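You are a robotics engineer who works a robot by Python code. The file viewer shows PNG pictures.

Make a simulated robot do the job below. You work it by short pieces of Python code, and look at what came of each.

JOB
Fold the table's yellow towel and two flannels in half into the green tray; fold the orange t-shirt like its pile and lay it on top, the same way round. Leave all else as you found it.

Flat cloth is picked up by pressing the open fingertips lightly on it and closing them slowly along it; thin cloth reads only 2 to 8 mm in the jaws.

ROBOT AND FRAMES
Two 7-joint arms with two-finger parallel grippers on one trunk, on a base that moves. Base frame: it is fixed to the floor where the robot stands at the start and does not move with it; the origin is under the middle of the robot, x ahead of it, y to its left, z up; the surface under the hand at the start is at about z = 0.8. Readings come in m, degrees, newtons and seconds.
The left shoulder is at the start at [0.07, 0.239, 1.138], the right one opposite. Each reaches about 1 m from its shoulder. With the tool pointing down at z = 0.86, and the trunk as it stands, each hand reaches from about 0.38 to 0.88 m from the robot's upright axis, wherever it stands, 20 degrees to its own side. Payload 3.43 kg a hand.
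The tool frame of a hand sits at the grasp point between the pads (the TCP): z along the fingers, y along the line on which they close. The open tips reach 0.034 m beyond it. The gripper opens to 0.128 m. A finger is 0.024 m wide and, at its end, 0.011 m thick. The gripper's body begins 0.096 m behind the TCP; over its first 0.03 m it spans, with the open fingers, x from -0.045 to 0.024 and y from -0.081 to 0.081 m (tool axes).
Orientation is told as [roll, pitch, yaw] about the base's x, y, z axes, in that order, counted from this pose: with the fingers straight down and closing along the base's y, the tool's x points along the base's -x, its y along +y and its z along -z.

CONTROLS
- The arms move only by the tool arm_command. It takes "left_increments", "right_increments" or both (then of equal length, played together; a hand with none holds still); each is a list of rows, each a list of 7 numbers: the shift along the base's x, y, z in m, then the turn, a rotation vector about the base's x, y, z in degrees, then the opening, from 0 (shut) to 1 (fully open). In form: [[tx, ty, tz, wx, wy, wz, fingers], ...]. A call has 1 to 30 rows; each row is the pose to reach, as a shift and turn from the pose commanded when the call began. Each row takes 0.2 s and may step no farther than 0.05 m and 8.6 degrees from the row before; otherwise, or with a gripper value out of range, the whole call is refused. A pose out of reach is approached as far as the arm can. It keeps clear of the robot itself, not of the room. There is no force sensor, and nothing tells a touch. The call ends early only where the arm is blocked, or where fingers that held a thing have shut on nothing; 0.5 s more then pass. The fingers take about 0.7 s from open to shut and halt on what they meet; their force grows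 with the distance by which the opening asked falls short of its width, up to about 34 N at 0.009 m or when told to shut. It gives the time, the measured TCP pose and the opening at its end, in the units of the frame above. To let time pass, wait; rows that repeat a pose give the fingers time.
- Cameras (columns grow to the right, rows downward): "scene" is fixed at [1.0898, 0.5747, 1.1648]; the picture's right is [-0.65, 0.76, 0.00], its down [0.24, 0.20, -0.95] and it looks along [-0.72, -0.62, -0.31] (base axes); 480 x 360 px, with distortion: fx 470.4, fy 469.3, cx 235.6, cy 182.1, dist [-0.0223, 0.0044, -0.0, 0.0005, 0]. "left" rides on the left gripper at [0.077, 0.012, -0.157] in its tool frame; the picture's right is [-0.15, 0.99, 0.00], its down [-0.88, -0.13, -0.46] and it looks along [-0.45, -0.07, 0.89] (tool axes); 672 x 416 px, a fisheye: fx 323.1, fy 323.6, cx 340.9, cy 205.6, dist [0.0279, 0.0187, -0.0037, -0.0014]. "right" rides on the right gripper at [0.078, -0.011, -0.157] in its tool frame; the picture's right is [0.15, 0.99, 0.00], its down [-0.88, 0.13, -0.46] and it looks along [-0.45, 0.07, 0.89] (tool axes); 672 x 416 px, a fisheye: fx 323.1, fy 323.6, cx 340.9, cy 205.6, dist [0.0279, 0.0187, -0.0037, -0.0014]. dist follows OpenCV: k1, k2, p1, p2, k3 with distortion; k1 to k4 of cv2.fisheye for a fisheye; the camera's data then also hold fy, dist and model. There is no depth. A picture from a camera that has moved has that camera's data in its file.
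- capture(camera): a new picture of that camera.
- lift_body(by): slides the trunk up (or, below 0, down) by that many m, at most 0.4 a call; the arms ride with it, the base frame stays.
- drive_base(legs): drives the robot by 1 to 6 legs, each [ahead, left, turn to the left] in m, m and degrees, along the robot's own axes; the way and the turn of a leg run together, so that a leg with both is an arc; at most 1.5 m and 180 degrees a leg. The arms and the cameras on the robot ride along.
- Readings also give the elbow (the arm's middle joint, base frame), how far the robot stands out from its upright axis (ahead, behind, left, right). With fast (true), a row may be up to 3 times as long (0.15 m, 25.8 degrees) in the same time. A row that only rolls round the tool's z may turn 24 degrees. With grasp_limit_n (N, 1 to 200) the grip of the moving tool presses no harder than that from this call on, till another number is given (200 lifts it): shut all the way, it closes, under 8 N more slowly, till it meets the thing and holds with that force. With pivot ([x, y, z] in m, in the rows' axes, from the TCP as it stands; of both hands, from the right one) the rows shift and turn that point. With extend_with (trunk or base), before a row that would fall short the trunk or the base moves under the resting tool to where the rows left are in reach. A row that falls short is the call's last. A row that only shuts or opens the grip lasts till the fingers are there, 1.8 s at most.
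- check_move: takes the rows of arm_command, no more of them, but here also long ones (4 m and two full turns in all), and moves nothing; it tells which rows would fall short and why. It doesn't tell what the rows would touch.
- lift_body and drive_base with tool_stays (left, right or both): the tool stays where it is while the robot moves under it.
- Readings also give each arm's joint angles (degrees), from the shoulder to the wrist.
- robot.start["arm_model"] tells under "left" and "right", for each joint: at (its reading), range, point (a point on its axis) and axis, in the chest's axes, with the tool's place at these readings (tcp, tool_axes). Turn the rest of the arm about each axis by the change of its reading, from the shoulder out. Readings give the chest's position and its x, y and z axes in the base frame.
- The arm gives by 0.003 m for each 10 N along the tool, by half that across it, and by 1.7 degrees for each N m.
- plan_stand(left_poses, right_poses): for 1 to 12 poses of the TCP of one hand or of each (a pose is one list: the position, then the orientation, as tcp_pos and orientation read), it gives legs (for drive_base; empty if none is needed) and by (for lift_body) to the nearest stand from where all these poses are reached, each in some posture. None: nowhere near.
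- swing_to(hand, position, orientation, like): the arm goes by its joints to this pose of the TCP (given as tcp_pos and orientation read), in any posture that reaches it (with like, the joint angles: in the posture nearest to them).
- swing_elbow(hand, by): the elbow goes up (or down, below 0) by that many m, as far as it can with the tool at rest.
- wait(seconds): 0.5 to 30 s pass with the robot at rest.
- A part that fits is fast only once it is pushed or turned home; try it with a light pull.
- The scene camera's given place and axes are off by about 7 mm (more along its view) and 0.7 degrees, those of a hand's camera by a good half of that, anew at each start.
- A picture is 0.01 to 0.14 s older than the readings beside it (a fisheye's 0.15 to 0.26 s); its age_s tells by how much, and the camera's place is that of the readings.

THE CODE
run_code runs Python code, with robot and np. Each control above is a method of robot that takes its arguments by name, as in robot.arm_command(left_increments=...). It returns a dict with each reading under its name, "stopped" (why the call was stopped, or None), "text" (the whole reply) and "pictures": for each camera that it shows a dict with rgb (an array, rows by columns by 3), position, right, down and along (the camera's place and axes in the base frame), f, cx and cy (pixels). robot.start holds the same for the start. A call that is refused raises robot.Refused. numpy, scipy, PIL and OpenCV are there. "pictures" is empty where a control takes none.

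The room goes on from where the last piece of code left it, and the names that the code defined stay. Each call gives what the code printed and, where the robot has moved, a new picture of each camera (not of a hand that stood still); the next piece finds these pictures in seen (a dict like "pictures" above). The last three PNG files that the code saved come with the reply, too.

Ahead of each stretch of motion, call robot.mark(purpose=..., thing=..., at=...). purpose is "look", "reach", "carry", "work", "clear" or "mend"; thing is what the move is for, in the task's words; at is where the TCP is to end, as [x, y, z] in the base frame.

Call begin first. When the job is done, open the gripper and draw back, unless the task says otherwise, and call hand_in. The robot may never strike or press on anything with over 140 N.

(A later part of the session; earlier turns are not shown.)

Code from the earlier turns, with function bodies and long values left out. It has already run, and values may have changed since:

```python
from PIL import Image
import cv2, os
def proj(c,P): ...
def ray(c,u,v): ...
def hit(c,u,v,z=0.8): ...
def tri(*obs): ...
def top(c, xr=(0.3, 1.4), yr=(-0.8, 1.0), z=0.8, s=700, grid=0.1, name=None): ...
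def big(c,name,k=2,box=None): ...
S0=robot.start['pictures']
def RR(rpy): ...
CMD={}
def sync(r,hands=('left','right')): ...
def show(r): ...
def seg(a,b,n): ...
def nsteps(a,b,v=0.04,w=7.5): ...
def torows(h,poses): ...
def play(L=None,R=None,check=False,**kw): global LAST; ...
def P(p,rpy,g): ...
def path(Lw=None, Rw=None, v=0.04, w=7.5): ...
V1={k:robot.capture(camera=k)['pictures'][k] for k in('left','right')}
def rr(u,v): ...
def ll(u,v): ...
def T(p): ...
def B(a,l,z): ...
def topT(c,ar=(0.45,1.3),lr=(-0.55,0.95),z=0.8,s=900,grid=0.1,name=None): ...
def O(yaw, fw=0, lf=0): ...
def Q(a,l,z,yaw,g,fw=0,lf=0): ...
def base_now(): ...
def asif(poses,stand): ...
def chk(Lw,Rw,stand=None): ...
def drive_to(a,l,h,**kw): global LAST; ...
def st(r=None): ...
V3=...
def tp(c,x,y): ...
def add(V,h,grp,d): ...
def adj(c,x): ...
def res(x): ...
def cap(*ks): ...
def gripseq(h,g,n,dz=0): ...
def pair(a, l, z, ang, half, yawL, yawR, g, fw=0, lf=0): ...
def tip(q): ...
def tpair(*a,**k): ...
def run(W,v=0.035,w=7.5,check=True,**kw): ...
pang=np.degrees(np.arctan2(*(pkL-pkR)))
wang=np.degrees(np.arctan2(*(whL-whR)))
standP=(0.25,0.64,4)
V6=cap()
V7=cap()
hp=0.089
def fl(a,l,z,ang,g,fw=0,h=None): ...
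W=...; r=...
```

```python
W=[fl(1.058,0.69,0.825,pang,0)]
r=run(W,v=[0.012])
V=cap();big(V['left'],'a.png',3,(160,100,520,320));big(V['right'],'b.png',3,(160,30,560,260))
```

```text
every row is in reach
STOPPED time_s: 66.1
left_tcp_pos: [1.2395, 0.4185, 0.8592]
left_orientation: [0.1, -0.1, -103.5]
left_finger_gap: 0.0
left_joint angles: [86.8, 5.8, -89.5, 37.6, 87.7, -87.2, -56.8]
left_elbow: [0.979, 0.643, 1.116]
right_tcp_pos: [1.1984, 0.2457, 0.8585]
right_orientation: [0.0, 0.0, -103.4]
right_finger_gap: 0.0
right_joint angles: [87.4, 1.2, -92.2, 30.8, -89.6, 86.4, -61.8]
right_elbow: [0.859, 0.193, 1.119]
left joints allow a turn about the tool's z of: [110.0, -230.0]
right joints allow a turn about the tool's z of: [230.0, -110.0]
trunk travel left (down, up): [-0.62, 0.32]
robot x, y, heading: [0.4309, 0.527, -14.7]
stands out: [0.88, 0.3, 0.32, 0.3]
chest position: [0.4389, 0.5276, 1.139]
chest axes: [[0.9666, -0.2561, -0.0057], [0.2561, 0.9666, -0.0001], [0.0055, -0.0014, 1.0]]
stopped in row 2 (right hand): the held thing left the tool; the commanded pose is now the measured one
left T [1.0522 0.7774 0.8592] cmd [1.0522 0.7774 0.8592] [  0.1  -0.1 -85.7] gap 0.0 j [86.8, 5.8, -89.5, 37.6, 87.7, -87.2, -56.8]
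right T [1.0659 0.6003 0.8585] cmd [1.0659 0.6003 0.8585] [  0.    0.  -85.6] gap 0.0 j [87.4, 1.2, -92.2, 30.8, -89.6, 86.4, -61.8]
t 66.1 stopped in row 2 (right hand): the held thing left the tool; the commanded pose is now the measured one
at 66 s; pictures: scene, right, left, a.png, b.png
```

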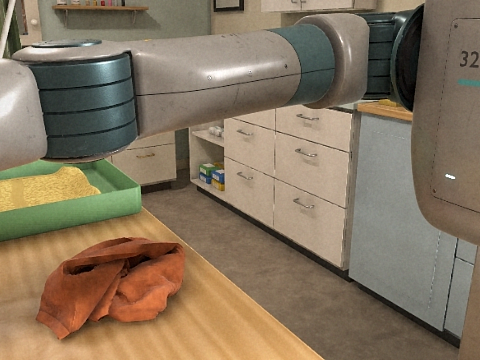

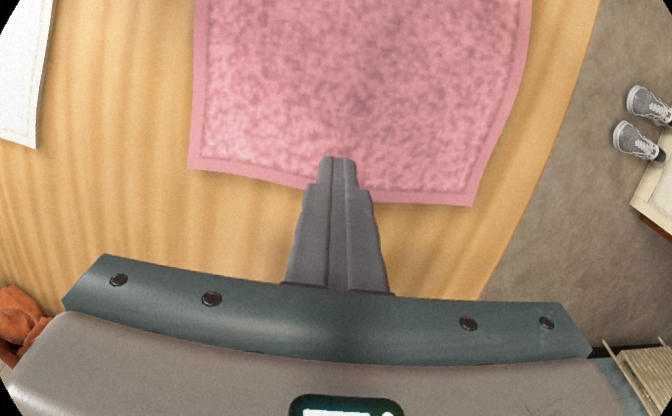

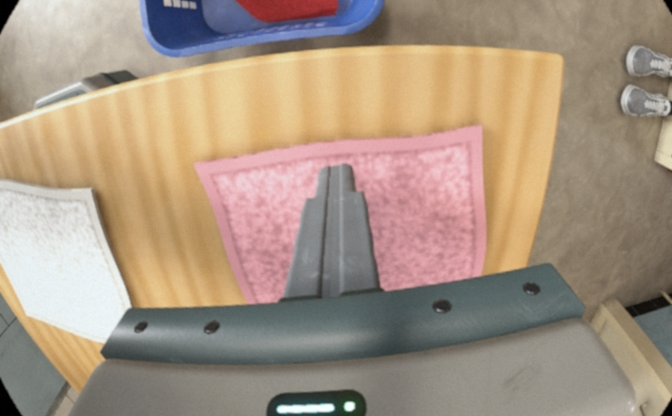

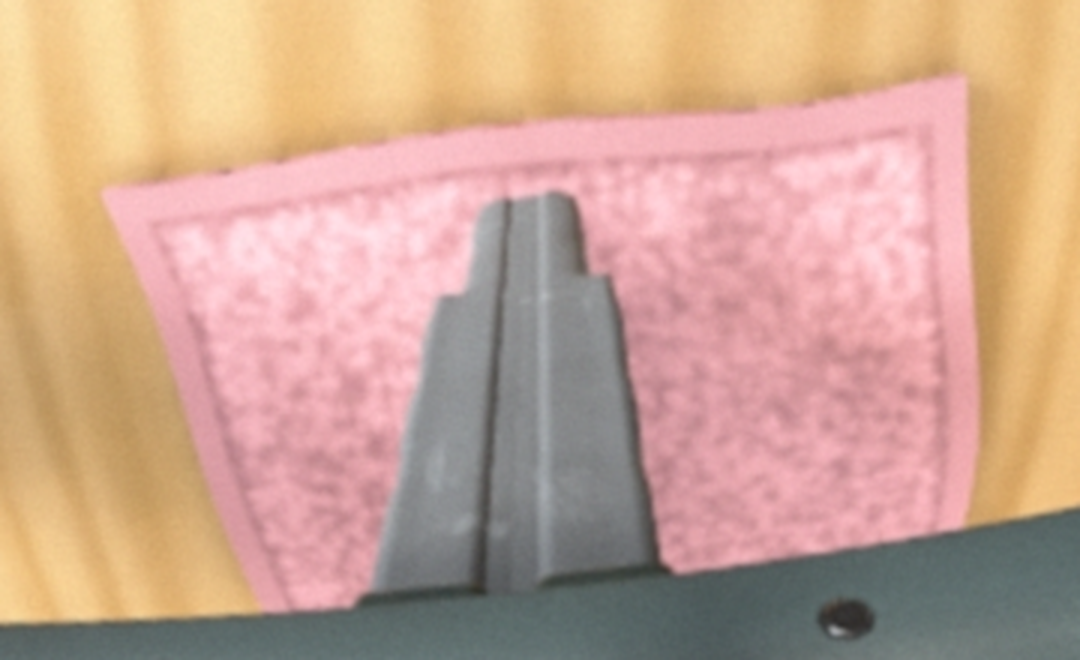

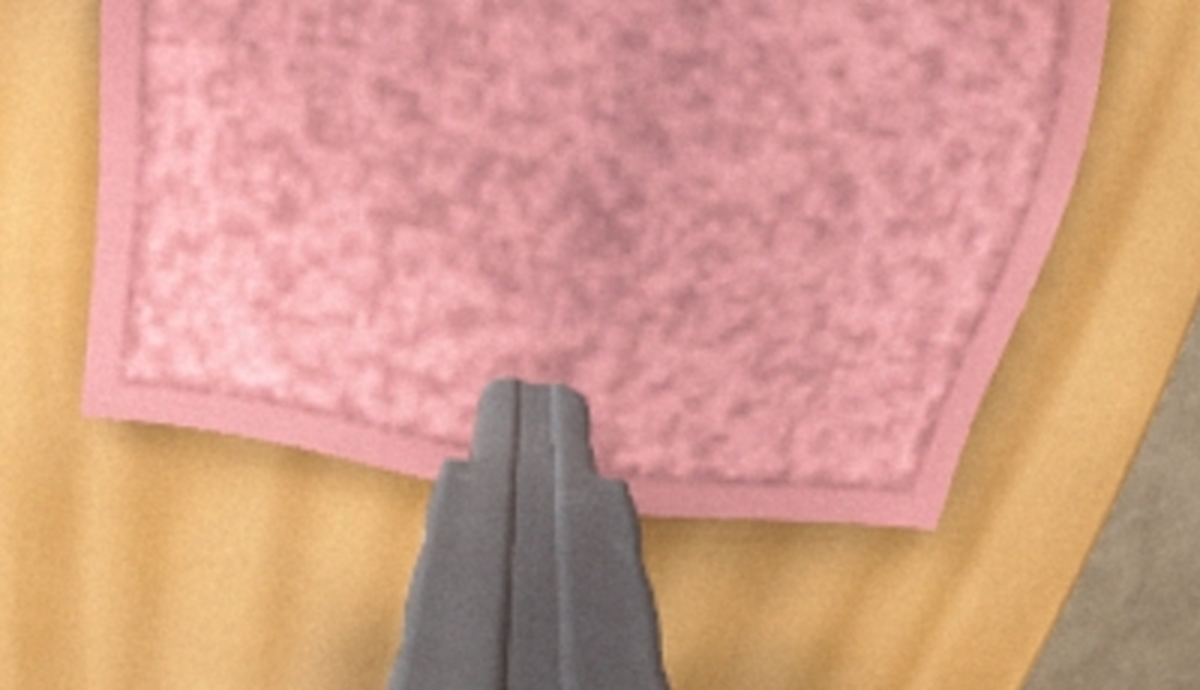

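```python
def px(c,u,v,z=0.803): return T(hit(c,u,v,z)).round(4)
cs=[px(V['left'],160+102/3,100+187/3),px(V['left'],160+967/3,100+73/3),px(V['right'],160+81/3,30+415/3),px(V['right'],160+936/3,30+528/3)]
print(cs)
pkL=(cs[0]+cs[1])[:2]/2;pkR=(cs[2]+cs[3])[:2]/2;pc=(pkL+pkR)/2;pang=np.degrees(np.arctan2(*(pkL-pkR)));print(pc,pang)
robot.mark(purpose='mend',thing='pink flannel',at=B(pc[0],0.779,0.836).tolist())
a0=pc[0]+0.002
W=[fl(a0,0.69,0.822,pang,0.3),fl(a0,0.69,0.818,pang,0.55),fl(a0,0.69,0.8005,pang,0.55)]
r=run(W,v=[0.002,0.002,0.006])
r=play(gripseq('left',0.28,4),gripseq('right',0.28,4));st()
```

```text
[array([0.9439, 0.7928, 0.803 ]), array([1.1575, 0.8064, 0.803 ]), array([0.9571, 0.572 , 0.803 ]), array([1.1748, 0.5885, 0.803 ])]
[1.058325 0.689925] -3.9770089972361182
every row is in reach
left T [1.0541 0.7793 0.8384] cmd [1.0542 0.7788 0.8345] [  0.2  -0.1 -85.8] gap 0.0705 j [85.0, 4.6, -89.3, 34.5, 86.8, -85.7, -58.7]
right T [1.0664 0.601  0.8383] cmd [1.0665 0.6012 0.8345] [ -0.1  -0.1 -86. ] gap 0.0705 j [85.7, -0.4, -92.4, 27.1, -90.0, 85.0, -63.4]
t 67.8 None
left T [1.0545 0.7791 0.8384] cmd [1.0542 0.7788 0.8345] [  0.   -0.1 -85.8] gap 0.035 j [85.0, 4.2, -89.2, 33.6, 86.8, -85.9, -59.3]
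right T [1.0665 0.601  0.8381] cmd [1.0665 0.6012 0.8345] [  0.2  -0.1 -85.9] gap 0.0352 j [85.8, -0.2, -92.5, 27.6, -90.0, 84.8, -63.2]
t 69.7 None
at 70 s; pictures: scene, right, left
```

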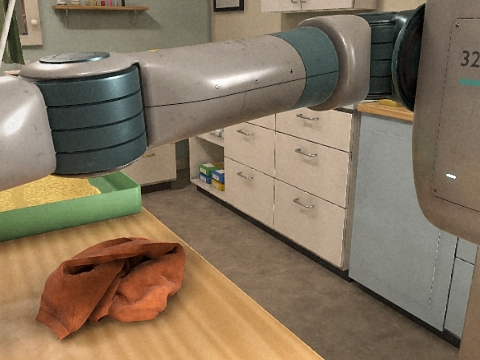

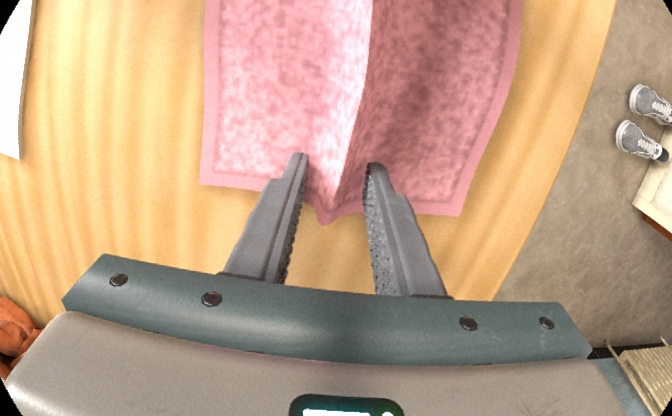

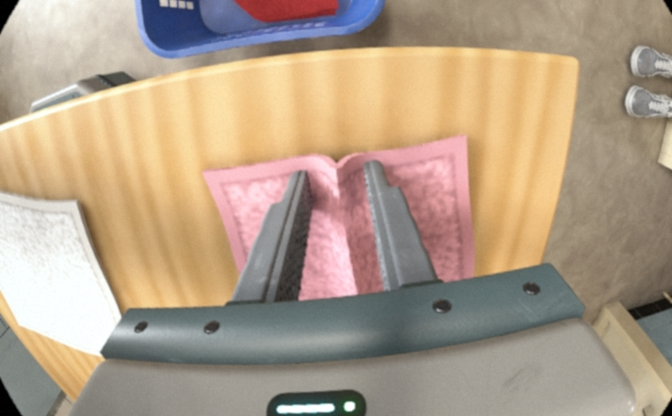

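```python
robot.mark(purpose='work',thing='pink flannel',at=B(0.92,0.74,1.03).tolist())
r=play(gripseq('left',0,3,0.002),gripseq('right',0,3,0.002));st()
if min(r['left_finger_gap'],r['right_finger_gap'])>0.0012:
    W=[fl(1.052,0.69,0.86,pang,0),fl(1.03,0.685,0.93,pang,0),fl(0.92,0.65,1.0,pang,0)]
    r=run(W,v=[0.02,0.025,0.035])
```

```text
left T [1.0547 0.779  0.8387] cmd [1.0542 0.7788 0.8365] [  0.   -0.1 -85.9] gap 0.005 j [85.1, 4.4, -89.1, 34.1, 86.8, -86.0, -59.1]
right T [1.0667 0.6013 0.8384] cmd [1.0665 0.6012 0.8365] [  0.1  -0.1 -85.9] gap 0.006 j [85.8, 0.0, -92.5, 28.1, -90.0, 84.9, -62.9]
t 76.2 None
every row is in reach
left T [0.9133 0.7388 1.0343] cmd [0.9138 0.7388 1.034 ] [ -0.1   0.  -85.9] gap 0.005 j [99.0, 18.8, -83.5, 80.2, 96.7, -100.5, -26.4]
right T [0.9249 0.5605 1.0338] cmd [0.9262 0.5612 1.034 ] [  0.   -0.1 -85.9] gap 0.005 j [100.8, 23.5, -86.6, 82.2, -81.4, 98.8, -31.5]
t 78.8 None
at 79 s; pictures: scene, right, left
```

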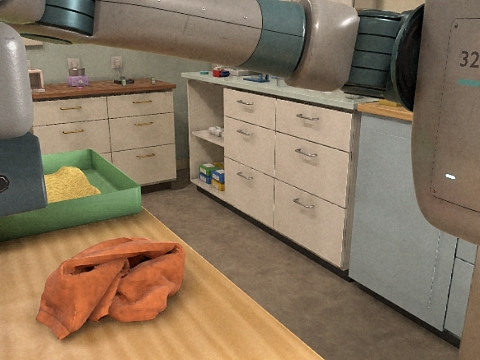

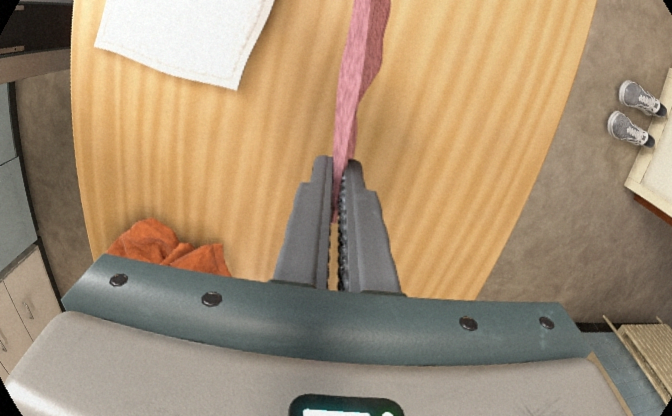

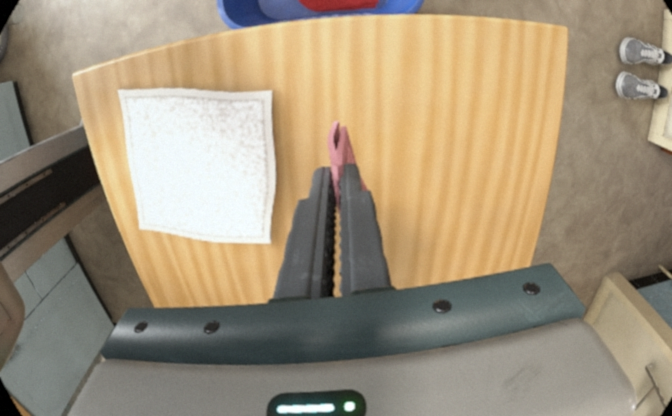

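```python
robot.mark(purpose='carry',thing='pink flannel',at=B(0.72,-0.14,0.863).tolist())
standT=(0.21,0.08,-20)
r=drive_to(*standT);st()
def layW(aend,lc,zs,fw=40):
    return [fl(aend+0.075,lc,zs+0.10,0,0,5),fl(aend+0.066,lc,zs+0.072,0,0,12),fl(aend+0.035,lc,zs+0.04,0,0,28),fl(aend,lc,zs+0.018,0,0,fw)]
r=run(layW(0.745,-0.228,0.818),v=[0.035,0.02,0.018,0.015])
```

```text
base [0.21  0.066 0.   ] -19.6 stopped None [0.74, 0.3, 0.42, 0.46]
left T [ 0.8605 -0.0927  1.0345] cmd [ 0.8605 -0.0927  1.0345] [   0.     0.2 -108.9] gap 0.005 j [99.1, 18.7, -83.6, 80.2, 96.7, -100.6, -26.5]
right T [ 0.8016 -0.2612  1.0343] cmd [ 0.8016 -0.2612  1.0343] [-1.000e-01  0.000e+00 -1.088e+02] gap 0.005 j [100.8, 23.5, -86.6, 82.3, -81.3, 98.8, -31.3]
t 82.7 None
every row is in reach
left T [ 0.7239 -0.1386  0.862 ] cmd [ 0.7231 -0.139   0.862 ] [ 40.    0.1 -90. ] gap 0.005 j [92.1, 3.9, -107.8, 115.6, 54.9, -101.1, 43.7]
right T [ 0.7225 -0.3173  0.8618] cmd [ 0.7231 -0.317   0.862 ] [ 39.9   0.1 -90.2] gap 0.005 j [77.4, 52.0, -91.0, 127.0, -138.7, 65.7, -24.9]
t 86.7 None
at 87 s; pictures: scene, right, left
```

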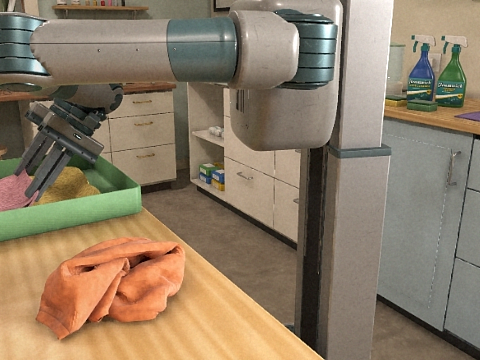

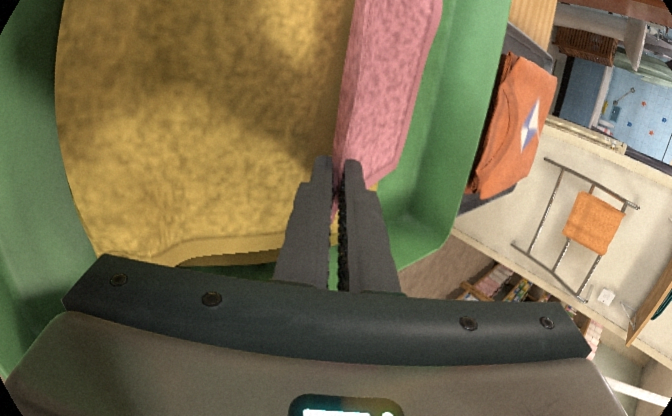

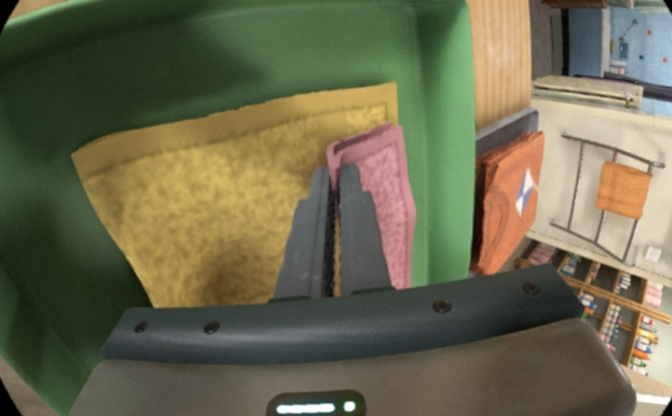

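```python
robot.mark(purpose='clear',thing='pink flannel',at=B(0.68,-0.09,1.0).tolist())
standW=(0.17,0.60,-4)
tg=fl(0.715,0.694,0.96,wang,0.55,0,0.1)
aL,aR=asif([tg[0]],standW)[0],asif([tg[1]],standW)[0];print(T(aL[0]),T(aR[0]))
def relW(aend,lc,zs,fw=40):
    return [fl(aend-0.003,lc,zs+0.021,0,0.16,fw),fl(aend-0.045,lc,zs+0.04,0,0.19,fw)]
r=run(relW(0.745,-0.228,0.818)+[(aL,aR)],v=[0.0015,0.014,0.04])
V=cap();topT(V['left'],(0.5,0.95),(-0.45,0.0),z=0.825,s=1600,grid=0.05,name='a.png');topT(V['right'],(0.5,0.95),(-0.45,0.0),z=0.825,s=1600,grid=0.05,name='b.png')
```

```text
[0.80262305 0.10031721 0.994     ] [ 0.71788666 -0.08084499  0.994     ]
every row is in reach
left T [0.8037 0.1017 0.9936] cmd [0.8026 0.1003 0.994 ] [   0.2   -0.2 -115.2] gap 0.071 j [108.5, 46.0, -99.9, 113.3, 102.8, -88.0, -29.4]
right T [ 0.718  -0.0792  0.9944] cmd [ 0.7179 -0.0808  0.994 ] [   0.     0.  -115.2] gap 0.07 j [94.1, 12.6, -80.4, 102.2, -84.0, 99.2, 5.7]
t 91.0 None
at 91 s; pictures: scene, right, left, a.png, b.png
```

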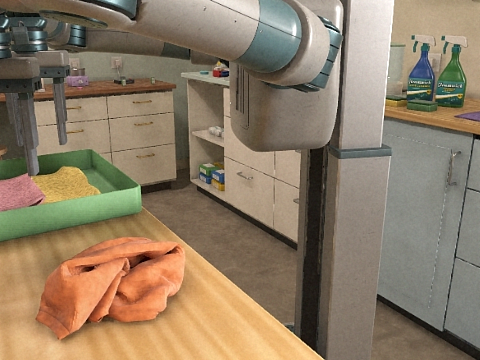

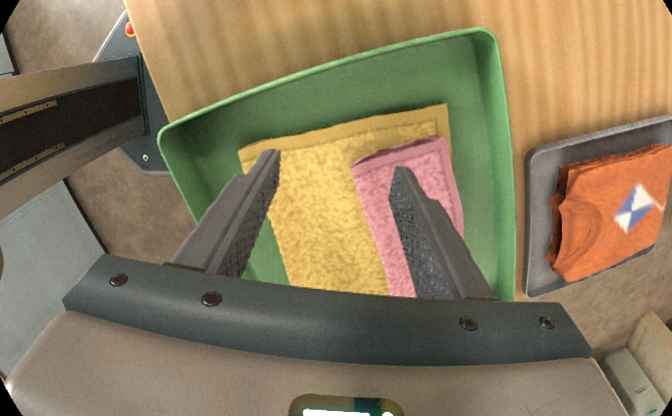

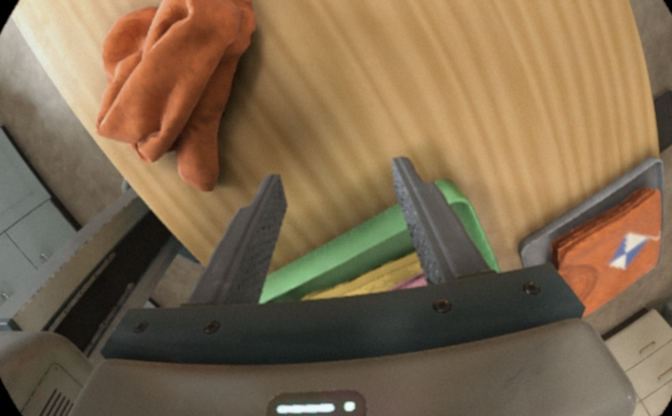

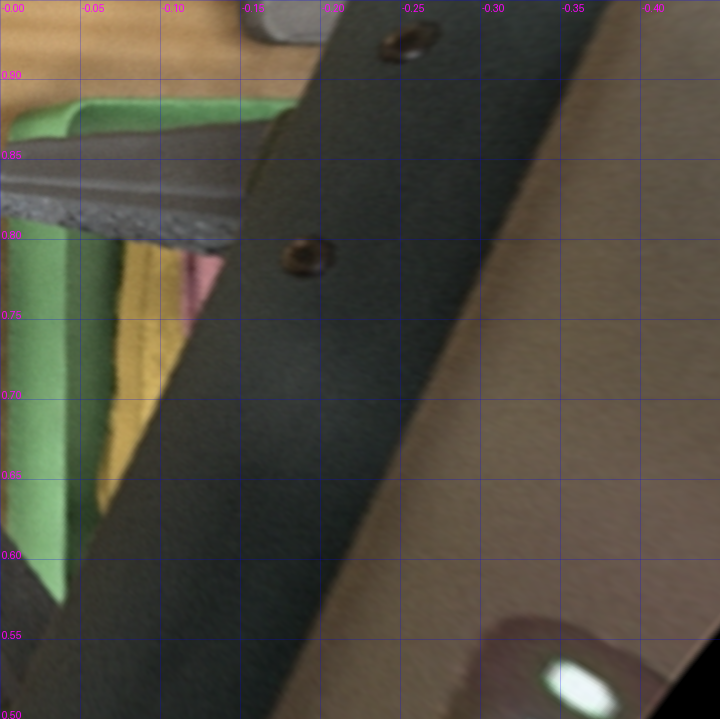

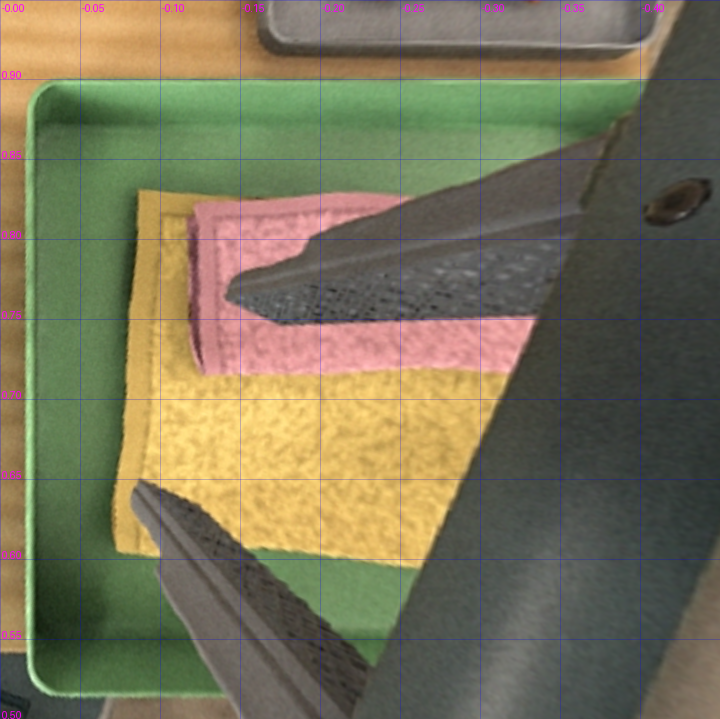

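```python
robot.mark(purpose='reach',thing='white flannel',at=B(0.724,0.782,0.836).tolist())
r=drive_to(*standW);st()
V=cap();topT(V['left'],(0.5,0.95),(0.45,0.9),z=0.803,s=1600,grid=0.05,name='a.png');topT(V['right'],(0.5,0.95),(0.45,0.9),z=0.803,s=1600,grid=0.05,name='b.png')
```

```text
base [0.174 0.612 0.   ] -4.7 stopped None [0.62, 0.3, 0.6, 0.36]
left T [0.7395 0.7949 0.9935] cmd [0.7395 0.7949 0.9935] [   0.2   -0.2 -100. ] gap 0.071 j [108.5, 46.0, -99.9, 113.3, 102.8, -88.0, -29.3]
right T [0.704  0.5983 0.9944] cmd [0.704  0.5983 0.9944] [   0.    0. -100.] gap 0.07 j [94.1, 12.5, -80.4, 102.2, -84.0, 99.3, 5.8]
t 94.6 None
at 95 s; pictures: scene, right, left, a.png, b.png
```

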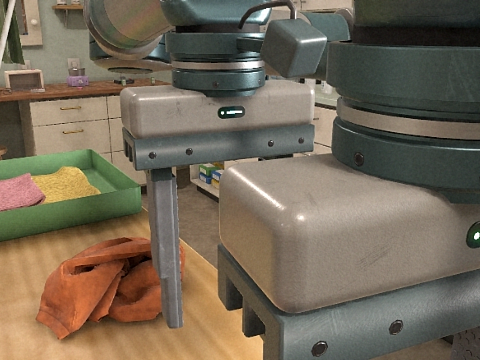

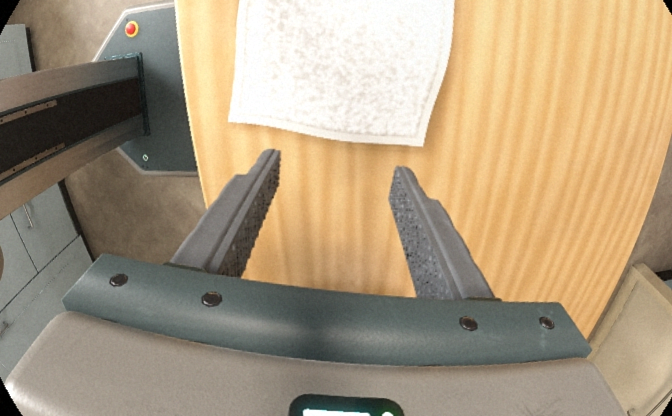

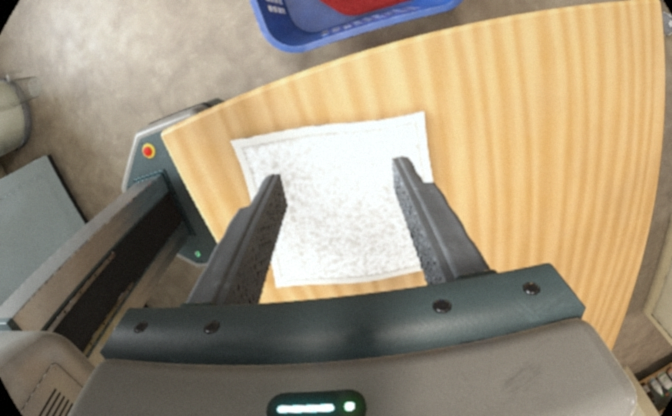

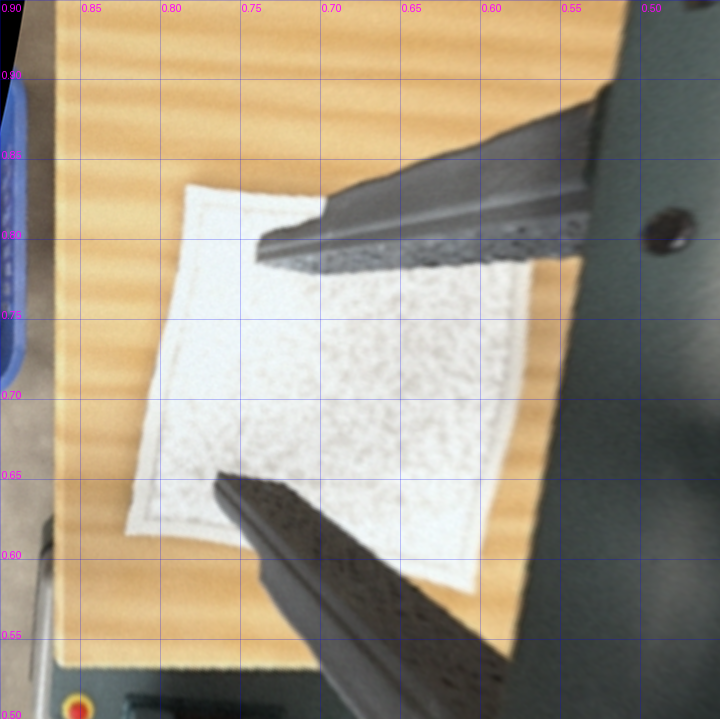

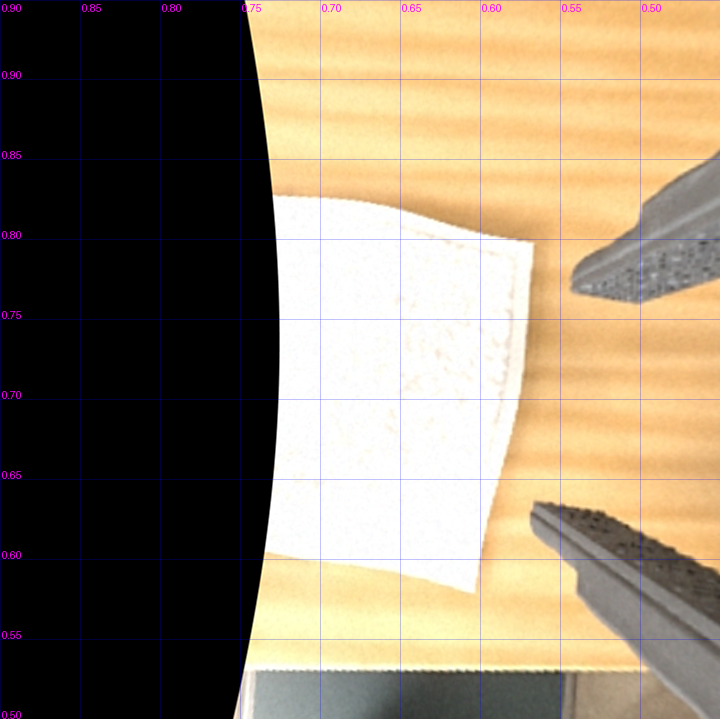

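```python
wang=9.5;a0=0.7085;l0=0.691
W=[fl(a0,l0,0.83,wang,0.55),fl(a0,l0,0.815,wang,0.55),fl(a0,l0,0.8005,wang,0.55)]
r=run(W,v=[0.035,0.015,0.007])
robot.mark(purpose='work',thing='white flannel',at=B(0.74,0.76,1.0).tolist())
r=play(gripseq('left',0.28,4)+[[CMD['left'][0]+[0,0,0.001*i],CMD['left'][1],g] for i,g in((1,0.14),(2,0))],gripseq('right',0.28,4)+[[CMD['right'][0]+[0,0,0.001*i],CMD['right'][1],g] for i,g in((1,0.14),(2,0))]);st()
if min(r['left_finger_gap'],r['right_finger_gap'])>0.003:
    W=[fl(a0,l0,0.86,wang,0),fl(0.73,0.67,0.93,6,0),fl(0.79,0.62,0.99,0,0)]
    r=run(W,v=[0.02,0.028,0.035])
```

```text
every row is in reach
left T [0.7232 0.7779 0.8383] cmd [0.7232 0.7788 0.8345] [  0.2  -0.2 -99.6] gap 0.071 j [94.4, 44.3, -106.1, 116.7, 86.6, -76.7, -22.4]
right T [0.6935 0.6022 0.8378] cmd [0.6938 0.6032 0.8345] [  0.1  -0.1 -99.5] gap 0.07 j [81.7, 12.7, -89.7, 104.3, -98.5, 90.6, 6.3]
t 96.5 None
left T [0.7235 0.7772 0.8384] cmd [0.7232 0.7788 0.8365] [  0.    0.1 -99.7] gap 0.0067 j [94.4, 44.0, -106.0, 116.6, 86.7, -77.0, -22.3]
right T [0.694  0.6026 0.8381] cmd [0.6938 0.6032 0.8365] [  0.   -0.1 -99.4] gap 0.005 j [81.8, 12.7, -89.6, 104.2, -98.3, 90.6, 6.2]
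t 99.4 None
every row is in reach
left T [0.7897 0.7078 1.0243] cmd [0.79  0.709 1.024] [  0.1  -0.2 -90.1] gap 0.0065 j [108.8, 32.5, -97.9, 99.0, 105.7, -89.6, -19.9]
right T [0.79   0.5303 1.0247] cmd [0.79  0.531 1.024] [  0.   -0.2 -90.2] gap 0.005 j [98.9, 17.1, -83.7, 88.4, -81.9, 99.2, -22.1]
t 101.9 None
at 102 s; pictures: scene, right, left
```

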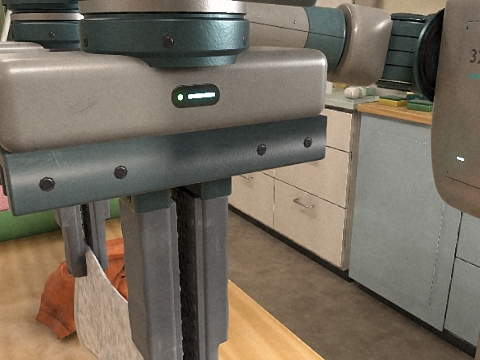

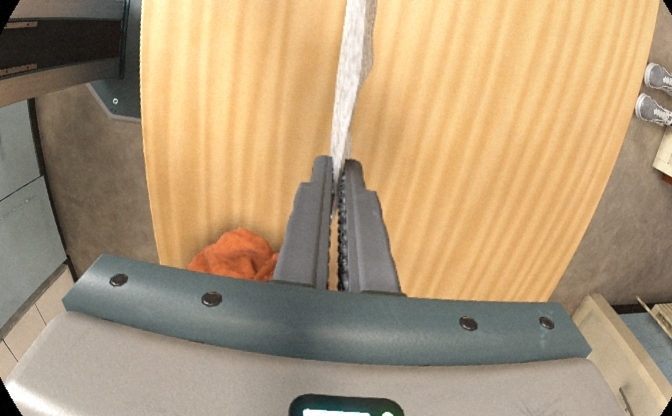

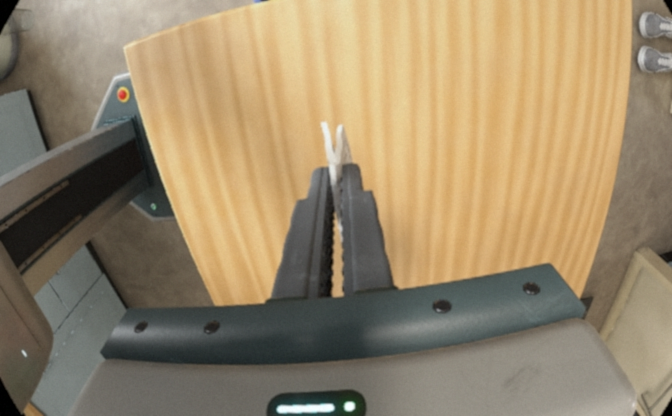

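```python
standT=(0.09,0.08,-20)
Wl=layW(0.633,-0.228,0.818)
Wr=[fl(0.630,-0.228,0.839,0,0.16,40),fl(0.597,-0.228,0.864,0,0.19,40)]
chk([w[0] for w in Wl+Wr],[w[1] for w in Wl+Wr],standT)
```

```text
every row is in reach
at 103 s; pictures: scene
```

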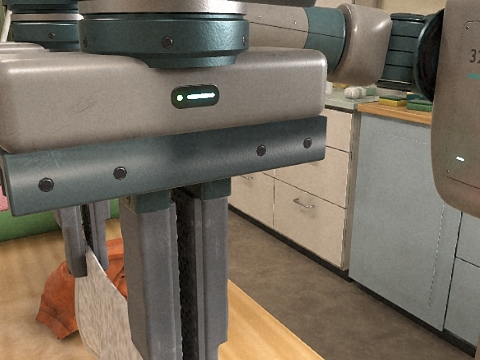

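```python
robot.mark(purpose='carry',thing='white flannel',at=B(0.611,-0.139,0.862).tolist())
r=drive_to(*standT)
r=run(Wl,v=[0.035,0.02,0.018,0.015])
```

```text
base [0.095 0.081 0.   ] -20.0 stopped None [0.69, 0.3, 0.52, 0.41]
every row is in reach
left T [ 0.6108 -0.1392  0.8623] cmd [ 0.6111 -0.139   0.862 ] [ 39.8   0.2 -90.1] gap 0.0065 j [102.5, -1.4, -117.7, 113.3, 62.1, -88.5, 49.3]
right T [ 0.6102 -0.3173  0.8621] cmd [ 0.6111 -0.317   0.862 ] [ 40.    0.1 -90.1] gap 0.005 j [74.4, 53.0, -86.5, 125.8, -137.4, 65.9, -28.7]
t 110.2 None
at 110 s; pictures: scene, right, left
```

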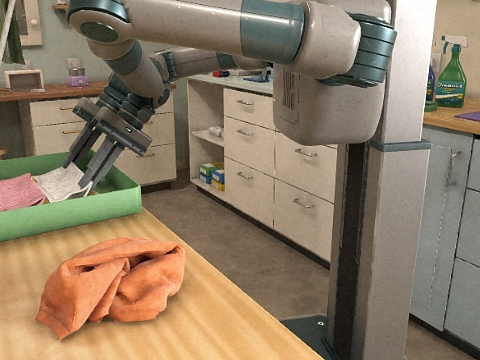

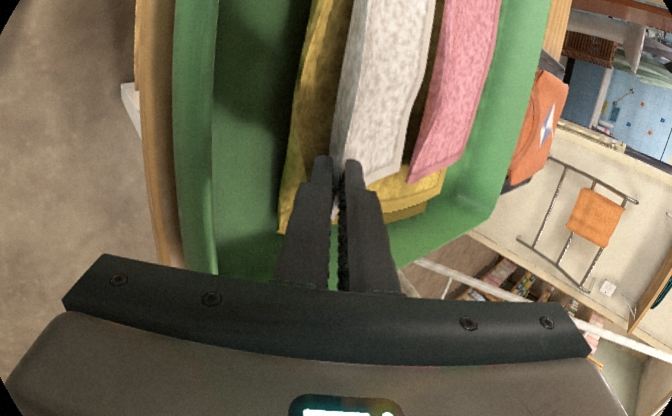

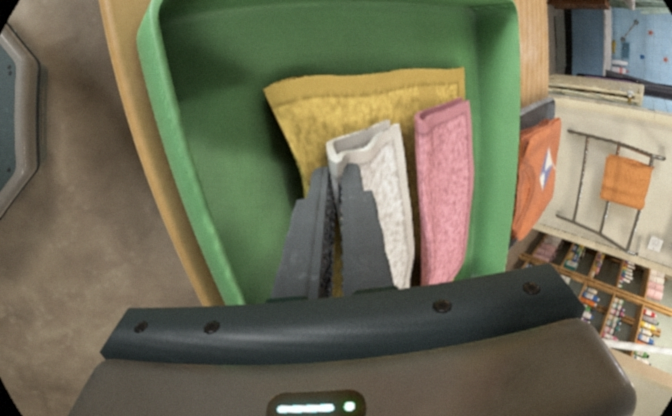

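```python
robot.mark(purpose='clear',thing='white flannel',at=B(0.6,-0.139,0.93).tolist())
W=Wr+[(Q(0.62,-0.09,0.97,-90,0.4,20),Q(0.60,-0.28,0.97,-90,0.4,20)),(Q(0.70,0.28,1.04,-90,1),Q(0.70,-0.08,1.06,-90,1))]
r=run(W,v=[0.0015,0.014,0.04,0.045])
V8=cap('left','right','scene');topT(V8['right'],(0.5,0.95),(-0.45,0.0),z=0.825,s=1600,grid=0.05,name='a.png');topT(V8['left'],(0.52,0.88),(0.08,0.44),z=0.83,s=2600,grid=0.05,name='b.png');big(V8['scene'],'c.png',6,(25,220,200,350))
```

```text
every row is in reach
left T [0.6998 0.2804 1.0405] cmd [0.7  0.28 1.04] [ -0.2   0.  -90.1] gap 0.128 j [118.7, 65.7, -103.4, 114.1, 105.8, -97.0, -22.4]
right T [ 0.6999 -0.0799  1.0599] cmd [ 0.7  -0.08  1.06] [  0.    0.1 -90.1] gap 0.128 j [101.3, 6.1, -81.8, 76.7, -81.2, 101.4, -37.2]
t 114.6 None
at 115 s; pictures: scene, right, left, a.png, b.png, c.png
```

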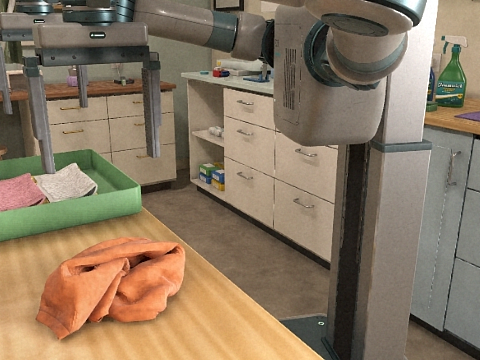

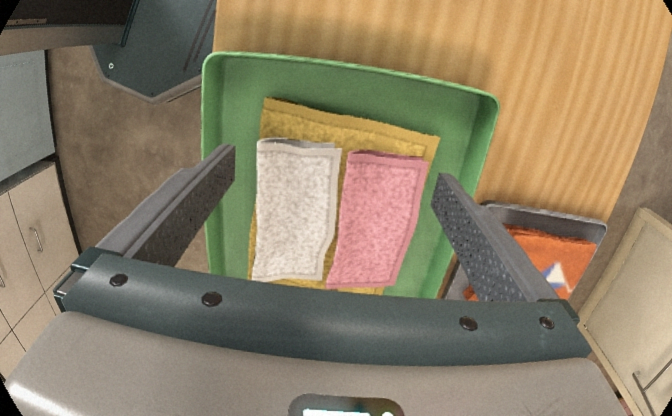

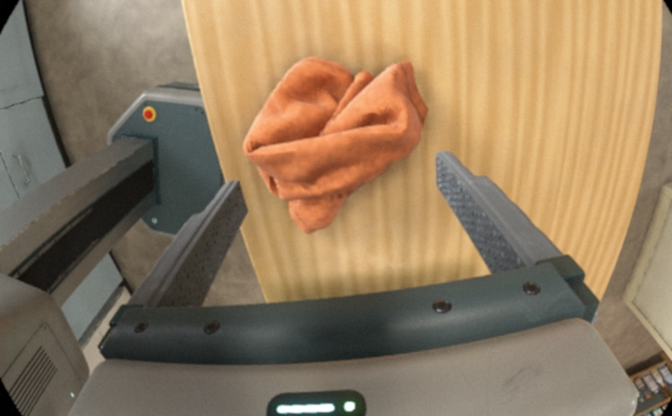

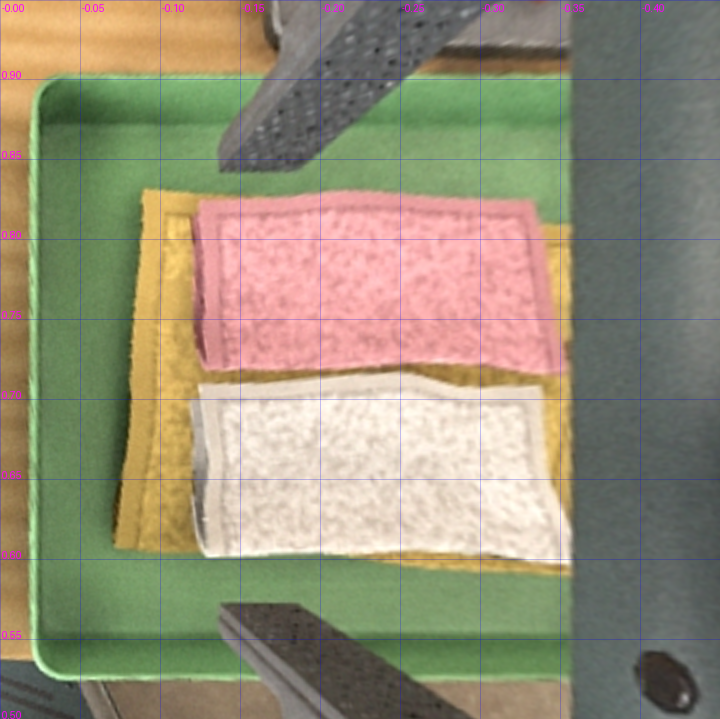

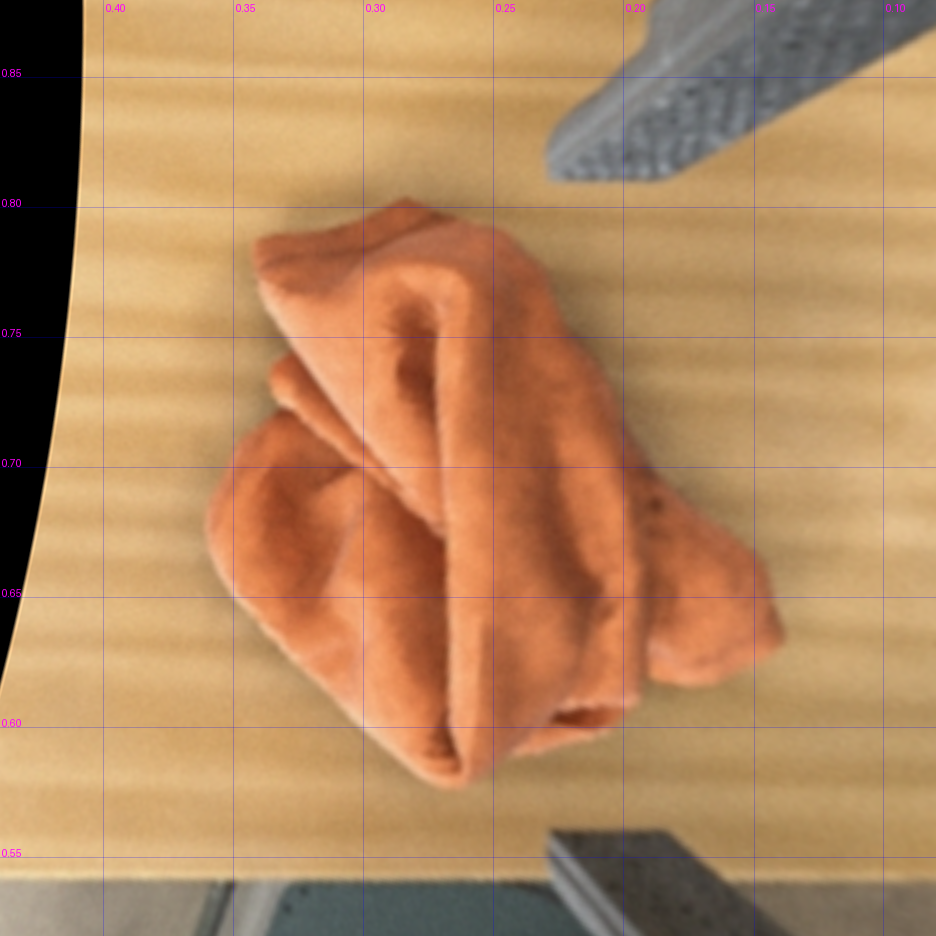

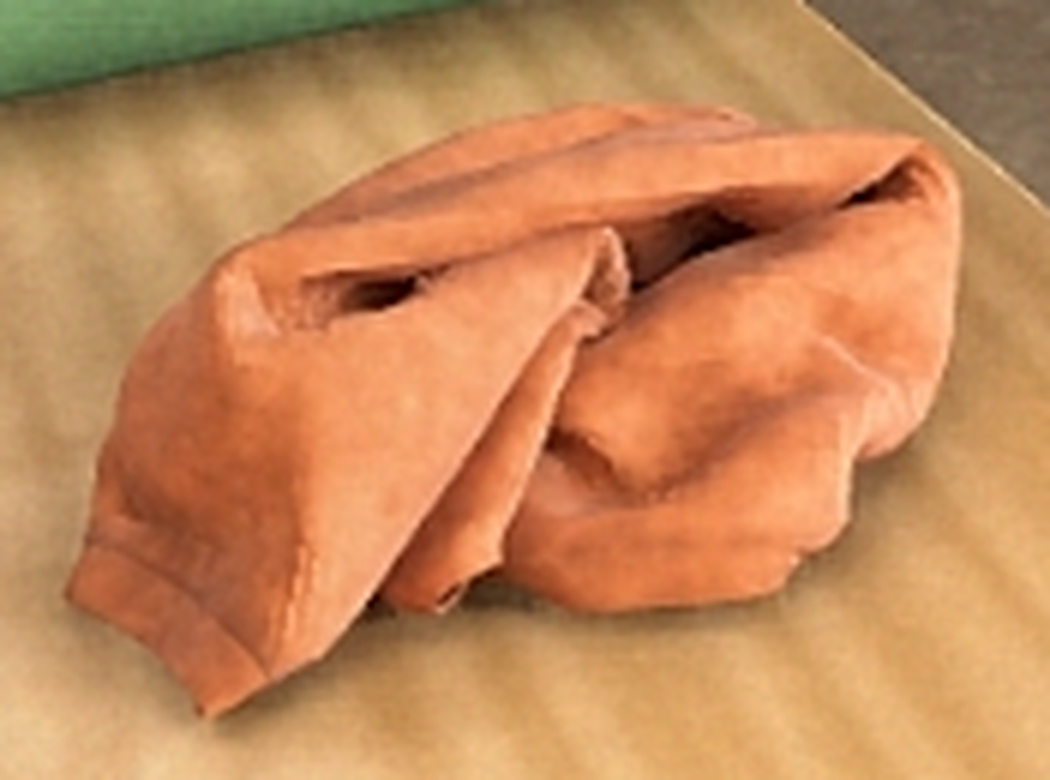

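```python
def enh(c,name,k,box):
    I=Image.fromarray(c['rgb']).crop(box);a=np.array(I.resize((I.width*k,I.height*k),Image.BICUBIC)).astype(np.float32)
    b=cv2.GaussianBlur(a,(0,0),k*2.0);a=np.clip(a+1.5*(a-b),0,255)
    Image.fromarray(a.astype(np.uint8)).save(name)
enh(S0['right'],'a.png',10,(395,228,490,305))
enh(V8['left'],'b.png',5,(235,45,440,245))
enh(V3['right'],'c.png',9,(268,228,378,298))
```

```text
at 115 s; pictures: a.png, b.png, c.png
```

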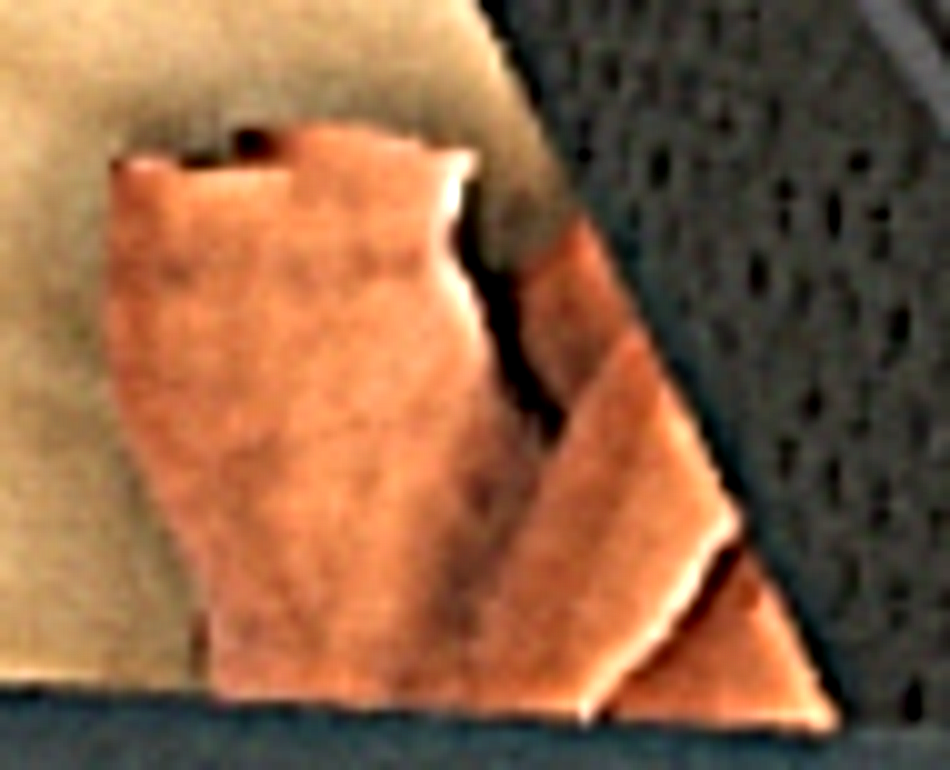

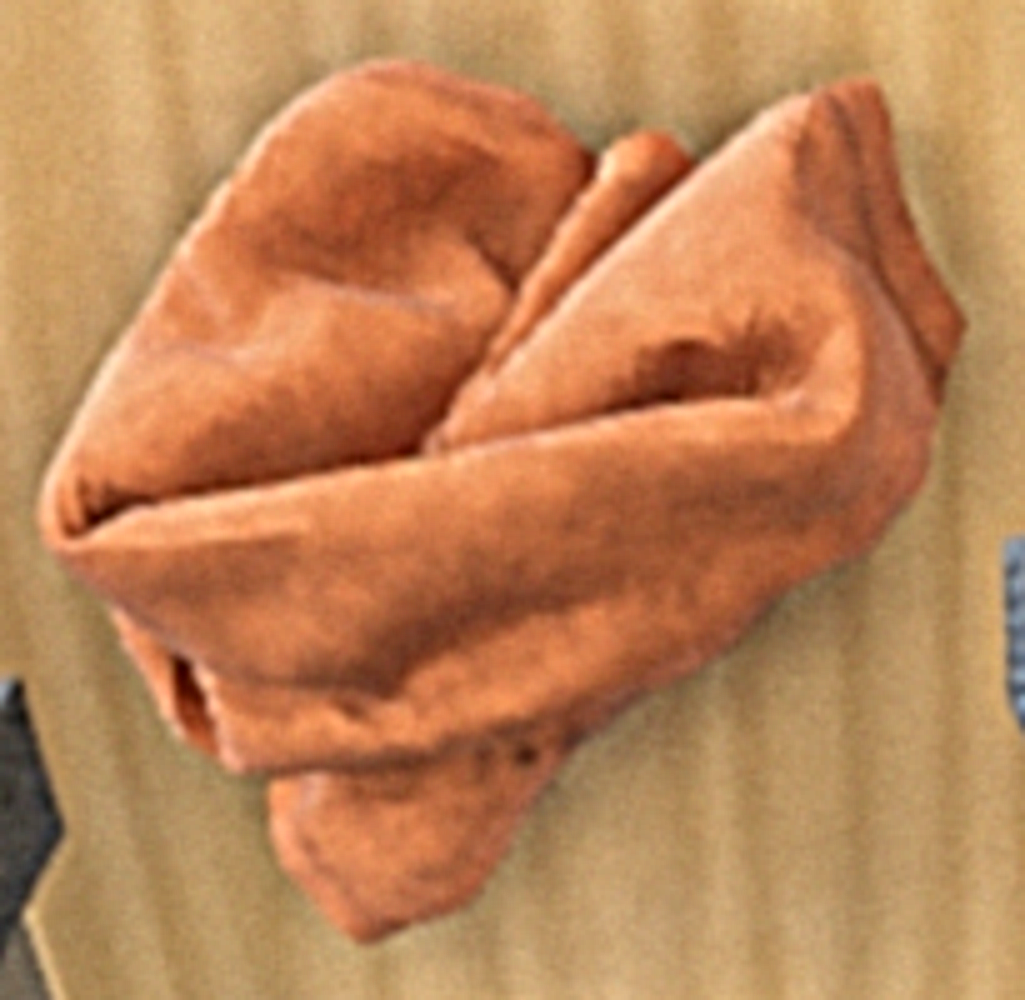

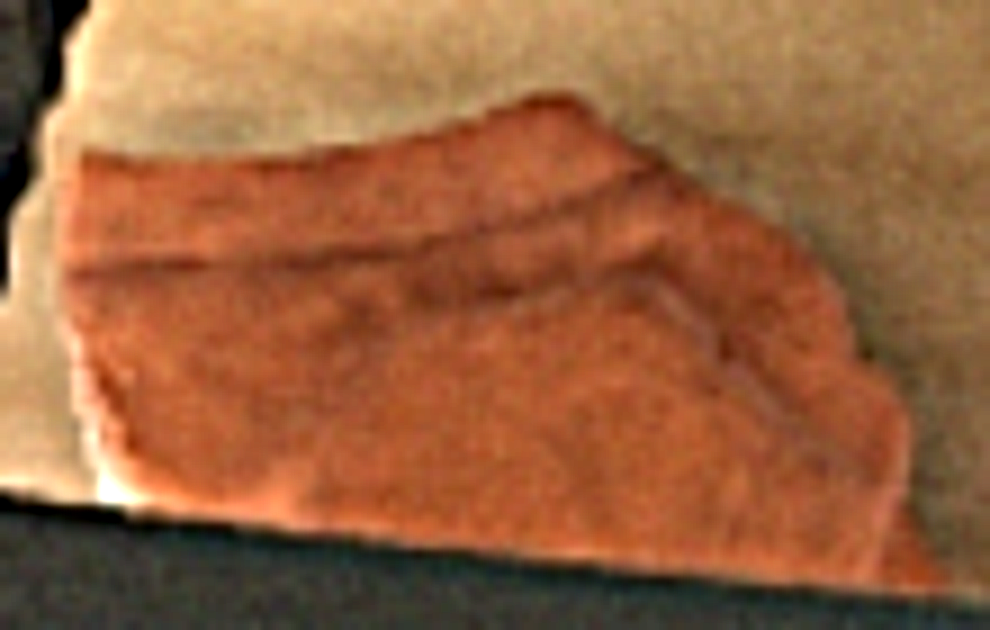

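```python
enh(V6['left'],'a.png',5,(55,15,195,215))
enh(S0['left'],'b.png',8,(70,198,190,312))
sc=np.mean([cap('scene')['scene']['rgb'].astype(float) for _ in range(8)],0).astype(np.uint8)
enh({'rgb':sc},'c.png',7,(28,228,195,345))
```

```text
at 115 s; pictures: a.png, b.png, c.png
```

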